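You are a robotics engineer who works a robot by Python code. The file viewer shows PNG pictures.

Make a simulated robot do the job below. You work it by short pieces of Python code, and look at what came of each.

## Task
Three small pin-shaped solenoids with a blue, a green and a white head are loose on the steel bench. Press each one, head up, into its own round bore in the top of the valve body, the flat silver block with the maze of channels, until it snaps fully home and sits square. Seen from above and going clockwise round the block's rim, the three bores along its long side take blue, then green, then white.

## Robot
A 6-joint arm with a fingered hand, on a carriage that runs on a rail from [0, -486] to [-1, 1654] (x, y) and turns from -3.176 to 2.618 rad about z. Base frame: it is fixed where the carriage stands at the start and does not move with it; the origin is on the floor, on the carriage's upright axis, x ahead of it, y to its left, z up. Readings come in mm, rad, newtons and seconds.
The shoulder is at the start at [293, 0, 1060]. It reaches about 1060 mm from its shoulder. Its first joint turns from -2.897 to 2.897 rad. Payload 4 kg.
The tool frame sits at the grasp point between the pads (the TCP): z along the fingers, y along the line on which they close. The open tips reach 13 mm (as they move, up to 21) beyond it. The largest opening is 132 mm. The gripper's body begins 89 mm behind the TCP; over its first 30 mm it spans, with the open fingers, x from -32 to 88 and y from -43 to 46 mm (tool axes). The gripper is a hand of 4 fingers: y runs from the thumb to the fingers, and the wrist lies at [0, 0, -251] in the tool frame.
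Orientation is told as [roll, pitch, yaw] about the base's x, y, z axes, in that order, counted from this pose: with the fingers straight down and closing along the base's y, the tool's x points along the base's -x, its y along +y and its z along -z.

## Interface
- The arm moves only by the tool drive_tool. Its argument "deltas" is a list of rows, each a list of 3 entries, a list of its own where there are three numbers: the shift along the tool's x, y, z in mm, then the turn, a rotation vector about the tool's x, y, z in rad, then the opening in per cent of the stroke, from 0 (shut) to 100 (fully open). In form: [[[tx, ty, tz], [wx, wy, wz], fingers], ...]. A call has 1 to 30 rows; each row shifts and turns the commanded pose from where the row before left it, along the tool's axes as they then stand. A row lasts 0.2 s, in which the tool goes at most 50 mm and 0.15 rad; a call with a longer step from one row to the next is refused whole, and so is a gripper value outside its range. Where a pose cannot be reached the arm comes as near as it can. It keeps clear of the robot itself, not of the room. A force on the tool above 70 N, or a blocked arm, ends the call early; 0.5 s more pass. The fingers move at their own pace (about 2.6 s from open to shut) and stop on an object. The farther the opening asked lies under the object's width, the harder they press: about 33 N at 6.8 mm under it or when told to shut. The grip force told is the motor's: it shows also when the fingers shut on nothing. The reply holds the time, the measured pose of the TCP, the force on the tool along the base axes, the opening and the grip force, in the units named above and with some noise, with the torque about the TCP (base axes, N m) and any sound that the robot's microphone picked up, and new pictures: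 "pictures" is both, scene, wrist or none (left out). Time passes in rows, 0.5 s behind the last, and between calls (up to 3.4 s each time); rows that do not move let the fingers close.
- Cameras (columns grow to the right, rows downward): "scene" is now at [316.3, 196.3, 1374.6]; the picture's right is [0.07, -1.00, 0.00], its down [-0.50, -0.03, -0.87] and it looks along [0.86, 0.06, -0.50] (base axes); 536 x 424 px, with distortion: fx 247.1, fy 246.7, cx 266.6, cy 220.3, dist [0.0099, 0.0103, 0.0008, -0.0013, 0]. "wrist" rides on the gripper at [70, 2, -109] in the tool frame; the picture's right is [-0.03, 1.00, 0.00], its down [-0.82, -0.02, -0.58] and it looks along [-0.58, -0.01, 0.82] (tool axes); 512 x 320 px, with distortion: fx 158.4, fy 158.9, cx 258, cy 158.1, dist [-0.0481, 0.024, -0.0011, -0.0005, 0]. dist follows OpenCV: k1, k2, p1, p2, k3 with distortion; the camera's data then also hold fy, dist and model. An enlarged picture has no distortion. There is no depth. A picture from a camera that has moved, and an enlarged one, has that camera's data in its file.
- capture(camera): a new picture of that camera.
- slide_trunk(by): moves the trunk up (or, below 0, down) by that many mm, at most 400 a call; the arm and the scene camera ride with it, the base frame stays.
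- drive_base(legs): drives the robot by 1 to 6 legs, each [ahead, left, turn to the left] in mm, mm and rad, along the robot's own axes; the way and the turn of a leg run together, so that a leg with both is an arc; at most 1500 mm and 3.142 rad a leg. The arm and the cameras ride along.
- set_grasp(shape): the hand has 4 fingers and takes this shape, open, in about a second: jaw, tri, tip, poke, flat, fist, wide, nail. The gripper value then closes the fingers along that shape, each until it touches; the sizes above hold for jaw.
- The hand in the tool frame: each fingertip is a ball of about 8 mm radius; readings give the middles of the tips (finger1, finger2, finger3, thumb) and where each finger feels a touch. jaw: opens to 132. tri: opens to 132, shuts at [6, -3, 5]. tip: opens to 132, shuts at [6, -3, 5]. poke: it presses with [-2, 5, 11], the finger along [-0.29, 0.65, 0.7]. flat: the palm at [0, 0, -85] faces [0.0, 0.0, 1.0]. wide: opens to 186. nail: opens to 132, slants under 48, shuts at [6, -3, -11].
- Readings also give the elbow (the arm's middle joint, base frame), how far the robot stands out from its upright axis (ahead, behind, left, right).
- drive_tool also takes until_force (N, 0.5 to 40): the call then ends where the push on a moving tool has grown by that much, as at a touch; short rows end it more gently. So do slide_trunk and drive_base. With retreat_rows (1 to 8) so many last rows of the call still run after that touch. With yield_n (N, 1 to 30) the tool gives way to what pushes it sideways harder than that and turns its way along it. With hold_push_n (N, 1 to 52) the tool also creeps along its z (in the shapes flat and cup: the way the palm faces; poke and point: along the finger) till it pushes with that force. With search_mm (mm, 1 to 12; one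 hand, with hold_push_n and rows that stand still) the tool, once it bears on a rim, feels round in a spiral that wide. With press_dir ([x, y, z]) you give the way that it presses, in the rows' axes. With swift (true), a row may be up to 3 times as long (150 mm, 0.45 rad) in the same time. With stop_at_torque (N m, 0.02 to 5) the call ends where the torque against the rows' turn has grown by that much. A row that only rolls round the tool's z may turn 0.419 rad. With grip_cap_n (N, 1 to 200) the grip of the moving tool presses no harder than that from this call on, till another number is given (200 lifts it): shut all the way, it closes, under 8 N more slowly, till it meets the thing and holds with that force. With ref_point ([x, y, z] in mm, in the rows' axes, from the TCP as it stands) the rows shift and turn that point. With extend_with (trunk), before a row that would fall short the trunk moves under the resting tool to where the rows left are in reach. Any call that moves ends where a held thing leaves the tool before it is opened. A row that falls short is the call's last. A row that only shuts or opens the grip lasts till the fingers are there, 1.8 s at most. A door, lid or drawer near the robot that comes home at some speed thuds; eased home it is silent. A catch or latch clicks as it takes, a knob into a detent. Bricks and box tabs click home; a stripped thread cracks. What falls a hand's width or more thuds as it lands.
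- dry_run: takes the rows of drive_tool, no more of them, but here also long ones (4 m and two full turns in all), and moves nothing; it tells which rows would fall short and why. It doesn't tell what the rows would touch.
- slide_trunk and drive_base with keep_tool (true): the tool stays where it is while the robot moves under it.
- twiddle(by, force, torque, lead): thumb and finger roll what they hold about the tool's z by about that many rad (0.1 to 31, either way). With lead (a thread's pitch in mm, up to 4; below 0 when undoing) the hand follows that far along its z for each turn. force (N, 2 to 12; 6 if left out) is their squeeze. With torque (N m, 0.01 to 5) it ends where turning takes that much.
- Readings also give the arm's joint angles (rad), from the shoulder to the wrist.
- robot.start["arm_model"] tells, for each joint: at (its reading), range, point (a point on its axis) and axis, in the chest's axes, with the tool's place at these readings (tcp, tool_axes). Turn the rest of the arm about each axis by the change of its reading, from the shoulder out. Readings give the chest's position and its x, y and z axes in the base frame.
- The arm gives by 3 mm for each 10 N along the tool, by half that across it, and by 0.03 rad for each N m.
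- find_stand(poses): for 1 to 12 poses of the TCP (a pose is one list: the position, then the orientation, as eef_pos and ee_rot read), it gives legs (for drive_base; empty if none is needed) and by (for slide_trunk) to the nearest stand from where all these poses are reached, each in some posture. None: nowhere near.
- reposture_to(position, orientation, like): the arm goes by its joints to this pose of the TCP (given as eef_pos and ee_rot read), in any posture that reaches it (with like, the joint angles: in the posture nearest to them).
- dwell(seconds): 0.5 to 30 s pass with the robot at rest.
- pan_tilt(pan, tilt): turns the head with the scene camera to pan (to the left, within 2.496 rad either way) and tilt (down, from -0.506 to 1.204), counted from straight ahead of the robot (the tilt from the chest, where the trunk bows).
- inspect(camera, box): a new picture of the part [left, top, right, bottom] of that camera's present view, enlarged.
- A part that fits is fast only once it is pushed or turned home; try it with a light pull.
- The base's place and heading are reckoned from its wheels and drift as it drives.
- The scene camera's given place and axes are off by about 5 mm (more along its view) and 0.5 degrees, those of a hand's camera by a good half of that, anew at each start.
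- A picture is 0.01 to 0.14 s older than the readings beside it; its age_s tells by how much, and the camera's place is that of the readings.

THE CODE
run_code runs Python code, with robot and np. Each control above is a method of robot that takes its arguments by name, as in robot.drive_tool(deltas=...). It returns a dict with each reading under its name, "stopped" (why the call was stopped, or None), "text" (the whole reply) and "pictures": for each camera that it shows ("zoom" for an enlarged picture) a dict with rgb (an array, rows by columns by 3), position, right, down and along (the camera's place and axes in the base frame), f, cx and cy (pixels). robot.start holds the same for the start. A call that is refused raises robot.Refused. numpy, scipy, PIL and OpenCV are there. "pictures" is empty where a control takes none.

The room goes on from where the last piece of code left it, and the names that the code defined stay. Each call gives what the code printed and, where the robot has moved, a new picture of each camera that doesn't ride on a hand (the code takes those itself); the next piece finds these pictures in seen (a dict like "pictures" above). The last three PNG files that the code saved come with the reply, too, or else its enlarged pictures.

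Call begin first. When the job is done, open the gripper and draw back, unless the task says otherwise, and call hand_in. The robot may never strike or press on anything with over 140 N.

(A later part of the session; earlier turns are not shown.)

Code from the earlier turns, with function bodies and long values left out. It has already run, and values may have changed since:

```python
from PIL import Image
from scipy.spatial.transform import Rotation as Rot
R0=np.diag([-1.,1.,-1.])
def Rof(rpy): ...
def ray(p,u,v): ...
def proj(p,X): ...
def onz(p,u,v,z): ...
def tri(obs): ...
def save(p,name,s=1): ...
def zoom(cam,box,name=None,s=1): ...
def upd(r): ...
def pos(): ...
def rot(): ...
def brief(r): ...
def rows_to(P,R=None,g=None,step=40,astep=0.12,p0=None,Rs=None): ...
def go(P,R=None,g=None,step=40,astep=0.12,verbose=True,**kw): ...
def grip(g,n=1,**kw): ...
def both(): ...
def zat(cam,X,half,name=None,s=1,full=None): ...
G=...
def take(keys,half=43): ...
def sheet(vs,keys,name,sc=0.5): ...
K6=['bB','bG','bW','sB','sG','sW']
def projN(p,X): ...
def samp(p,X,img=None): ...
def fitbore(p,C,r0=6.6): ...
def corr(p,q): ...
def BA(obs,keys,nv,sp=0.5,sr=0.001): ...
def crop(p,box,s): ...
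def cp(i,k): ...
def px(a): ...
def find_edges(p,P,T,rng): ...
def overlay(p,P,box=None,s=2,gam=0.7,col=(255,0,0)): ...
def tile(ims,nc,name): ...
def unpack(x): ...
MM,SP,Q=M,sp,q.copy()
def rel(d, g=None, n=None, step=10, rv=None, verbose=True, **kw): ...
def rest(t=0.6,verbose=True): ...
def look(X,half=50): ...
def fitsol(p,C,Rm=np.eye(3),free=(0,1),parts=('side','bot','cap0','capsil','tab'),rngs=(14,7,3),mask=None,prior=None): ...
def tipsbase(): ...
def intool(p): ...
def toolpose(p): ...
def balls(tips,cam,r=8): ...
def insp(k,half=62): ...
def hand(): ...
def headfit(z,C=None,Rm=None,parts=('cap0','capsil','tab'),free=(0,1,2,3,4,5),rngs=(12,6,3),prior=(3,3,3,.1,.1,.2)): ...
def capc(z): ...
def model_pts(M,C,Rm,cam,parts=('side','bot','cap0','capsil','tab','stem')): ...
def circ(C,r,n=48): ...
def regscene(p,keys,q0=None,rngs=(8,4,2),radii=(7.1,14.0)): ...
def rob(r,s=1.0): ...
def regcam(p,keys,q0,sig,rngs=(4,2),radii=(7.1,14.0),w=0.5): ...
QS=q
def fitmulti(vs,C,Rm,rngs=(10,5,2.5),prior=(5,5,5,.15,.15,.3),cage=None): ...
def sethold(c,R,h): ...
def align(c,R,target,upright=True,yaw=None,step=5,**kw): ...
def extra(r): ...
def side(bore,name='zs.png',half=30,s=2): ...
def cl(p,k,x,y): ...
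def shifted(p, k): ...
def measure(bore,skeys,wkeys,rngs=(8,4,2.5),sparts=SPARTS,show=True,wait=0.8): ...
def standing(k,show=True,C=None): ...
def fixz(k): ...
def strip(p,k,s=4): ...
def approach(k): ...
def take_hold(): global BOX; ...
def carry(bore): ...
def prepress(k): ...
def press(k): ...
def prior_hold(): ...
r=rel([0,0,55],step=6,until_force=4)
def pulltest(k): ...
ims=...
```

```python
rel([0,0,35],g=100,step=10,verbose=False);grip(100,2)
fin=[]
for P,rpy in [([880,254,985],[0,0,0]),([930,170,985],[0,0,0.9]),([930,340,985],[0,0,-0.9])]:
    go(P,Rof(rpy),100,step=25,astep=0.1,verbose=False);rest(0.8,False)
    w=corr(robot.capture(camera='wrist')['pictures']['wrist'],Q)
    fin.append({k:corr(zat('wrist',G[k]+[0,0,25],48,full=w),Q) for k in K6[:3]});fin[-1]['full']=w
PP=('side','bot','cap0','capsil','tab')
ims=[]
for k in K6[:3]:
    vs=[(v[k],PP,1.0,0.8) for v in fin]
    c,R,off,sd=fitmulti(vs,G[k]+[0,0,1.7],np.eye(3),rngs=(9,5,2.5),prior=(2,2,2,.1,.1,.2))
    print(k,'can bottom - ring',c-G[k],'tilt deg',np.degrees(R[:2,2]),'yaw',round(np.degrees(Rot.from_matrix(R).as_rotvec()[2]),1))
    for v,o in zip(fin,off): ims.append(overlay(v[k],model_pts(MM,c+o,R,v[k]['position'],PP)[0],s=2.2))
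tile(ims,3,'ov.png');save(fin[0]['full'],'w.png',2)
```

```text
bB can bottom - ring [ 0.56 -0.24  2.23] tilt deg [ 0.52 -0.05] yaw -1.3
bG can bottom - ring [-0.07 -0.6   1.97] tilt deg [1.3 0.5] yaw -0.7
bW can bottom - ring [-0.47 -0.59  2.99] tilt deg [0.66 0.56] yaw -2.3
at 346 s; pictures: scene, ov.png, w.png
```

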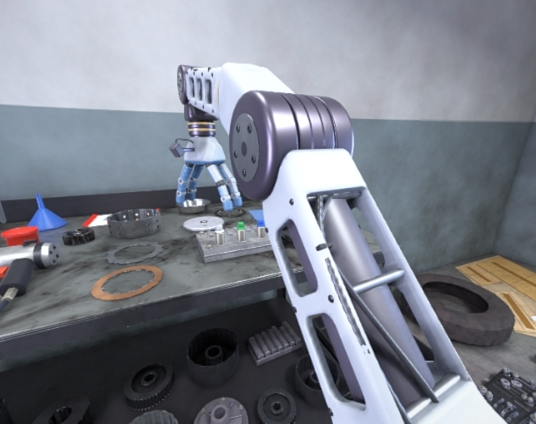

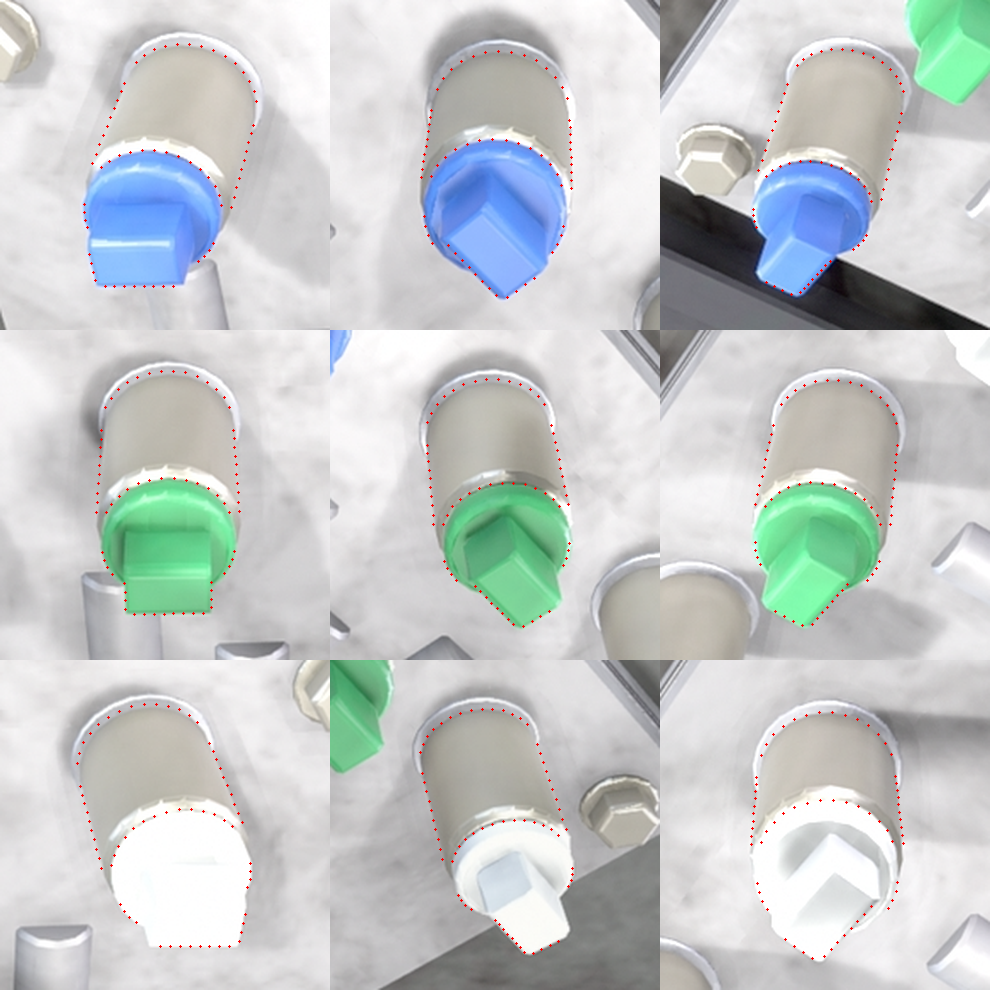

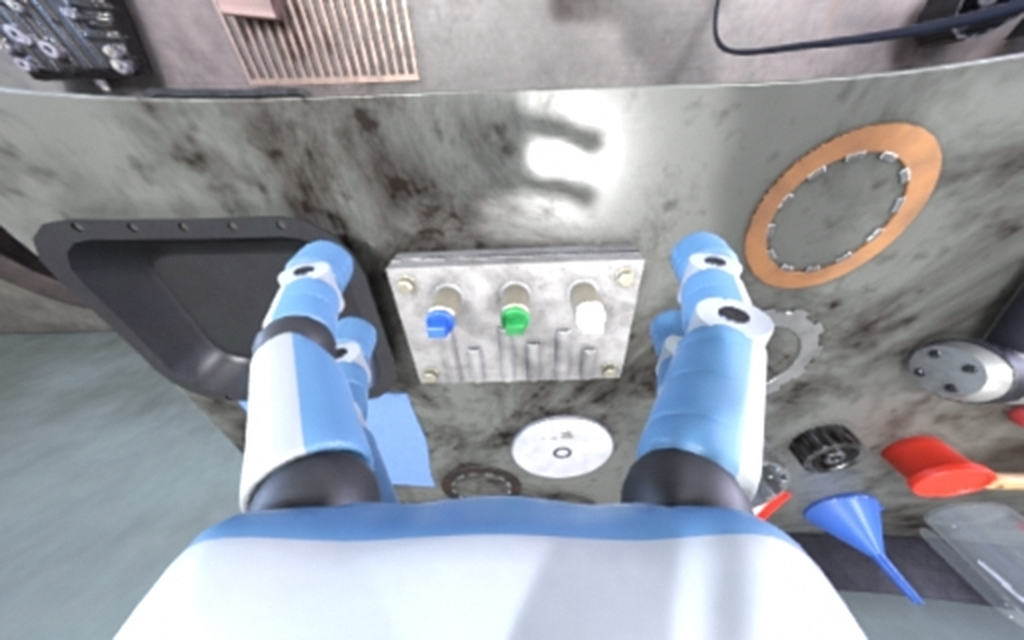

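```python
go([860,300,1080],R0,100,step=25,astep=0.1)
rest(2)
sc=corr(robot.capture(camera='scene')['pictures']['scene'],QS)
z=zat('scene',[970,254,870],48,'zs.png',2,sc)
r=upd(robot.slide_trunk(by=280,keep_tool=True))
r=go([680,330,1130],R0,100,step=25);extra(r)
r=upd(robot.pan_tilt(pan=-0.1,tilt=0.52))
```

```text
t 348.5 pos [860.0, 302.5, 1082.1] rot [0.001, 0.007, 0.0] F [0.0, -0.1, -0.8] T [0.0, 0.03, -0.01] w 131.6 ff 0.0 stop None
t 350.5 pos [860.1, 302.5, 1081.9] rot [0.002, 0.009, -0.003] F [0.2, 0.4, 0.6] T [0.01, -0.06, 0.02] w 131.6 ff 0.1 stop None
t 357.0 pos [680.0, 329.7, 1131.5] rot [0.0, -0.003, -0.002] F [0.1, 0.2, 0.6] T [-0.01, 0.0, 0.02] w 131.6 ff 0.1 stop None
at 358 s; pictures: scene, zs.png
```

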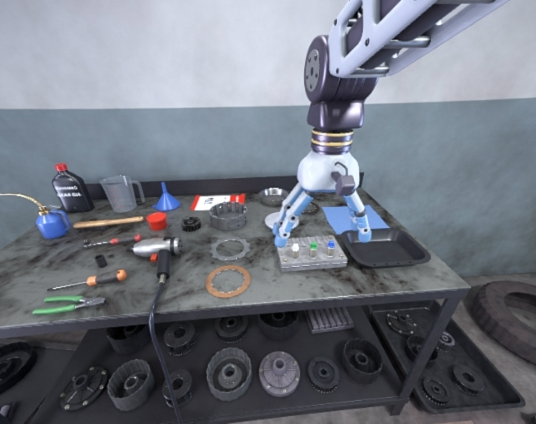

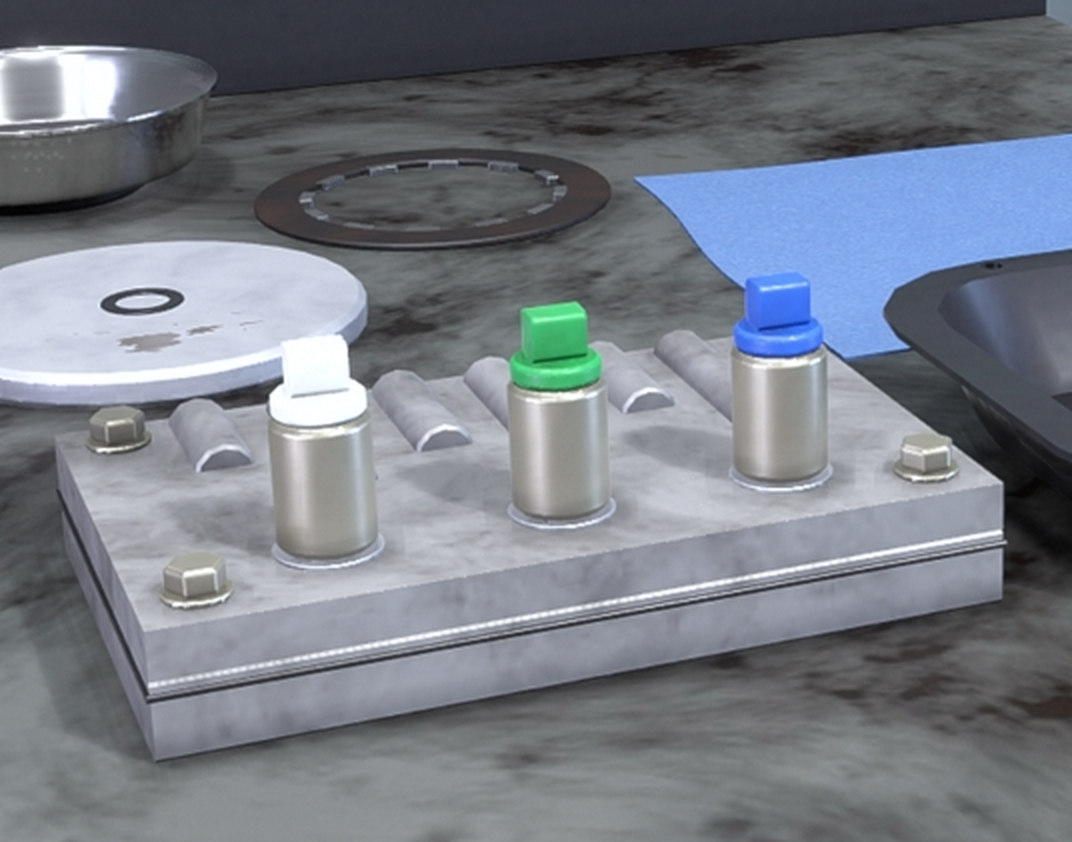

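Request:
hand_in()

```text
Handed in.
```

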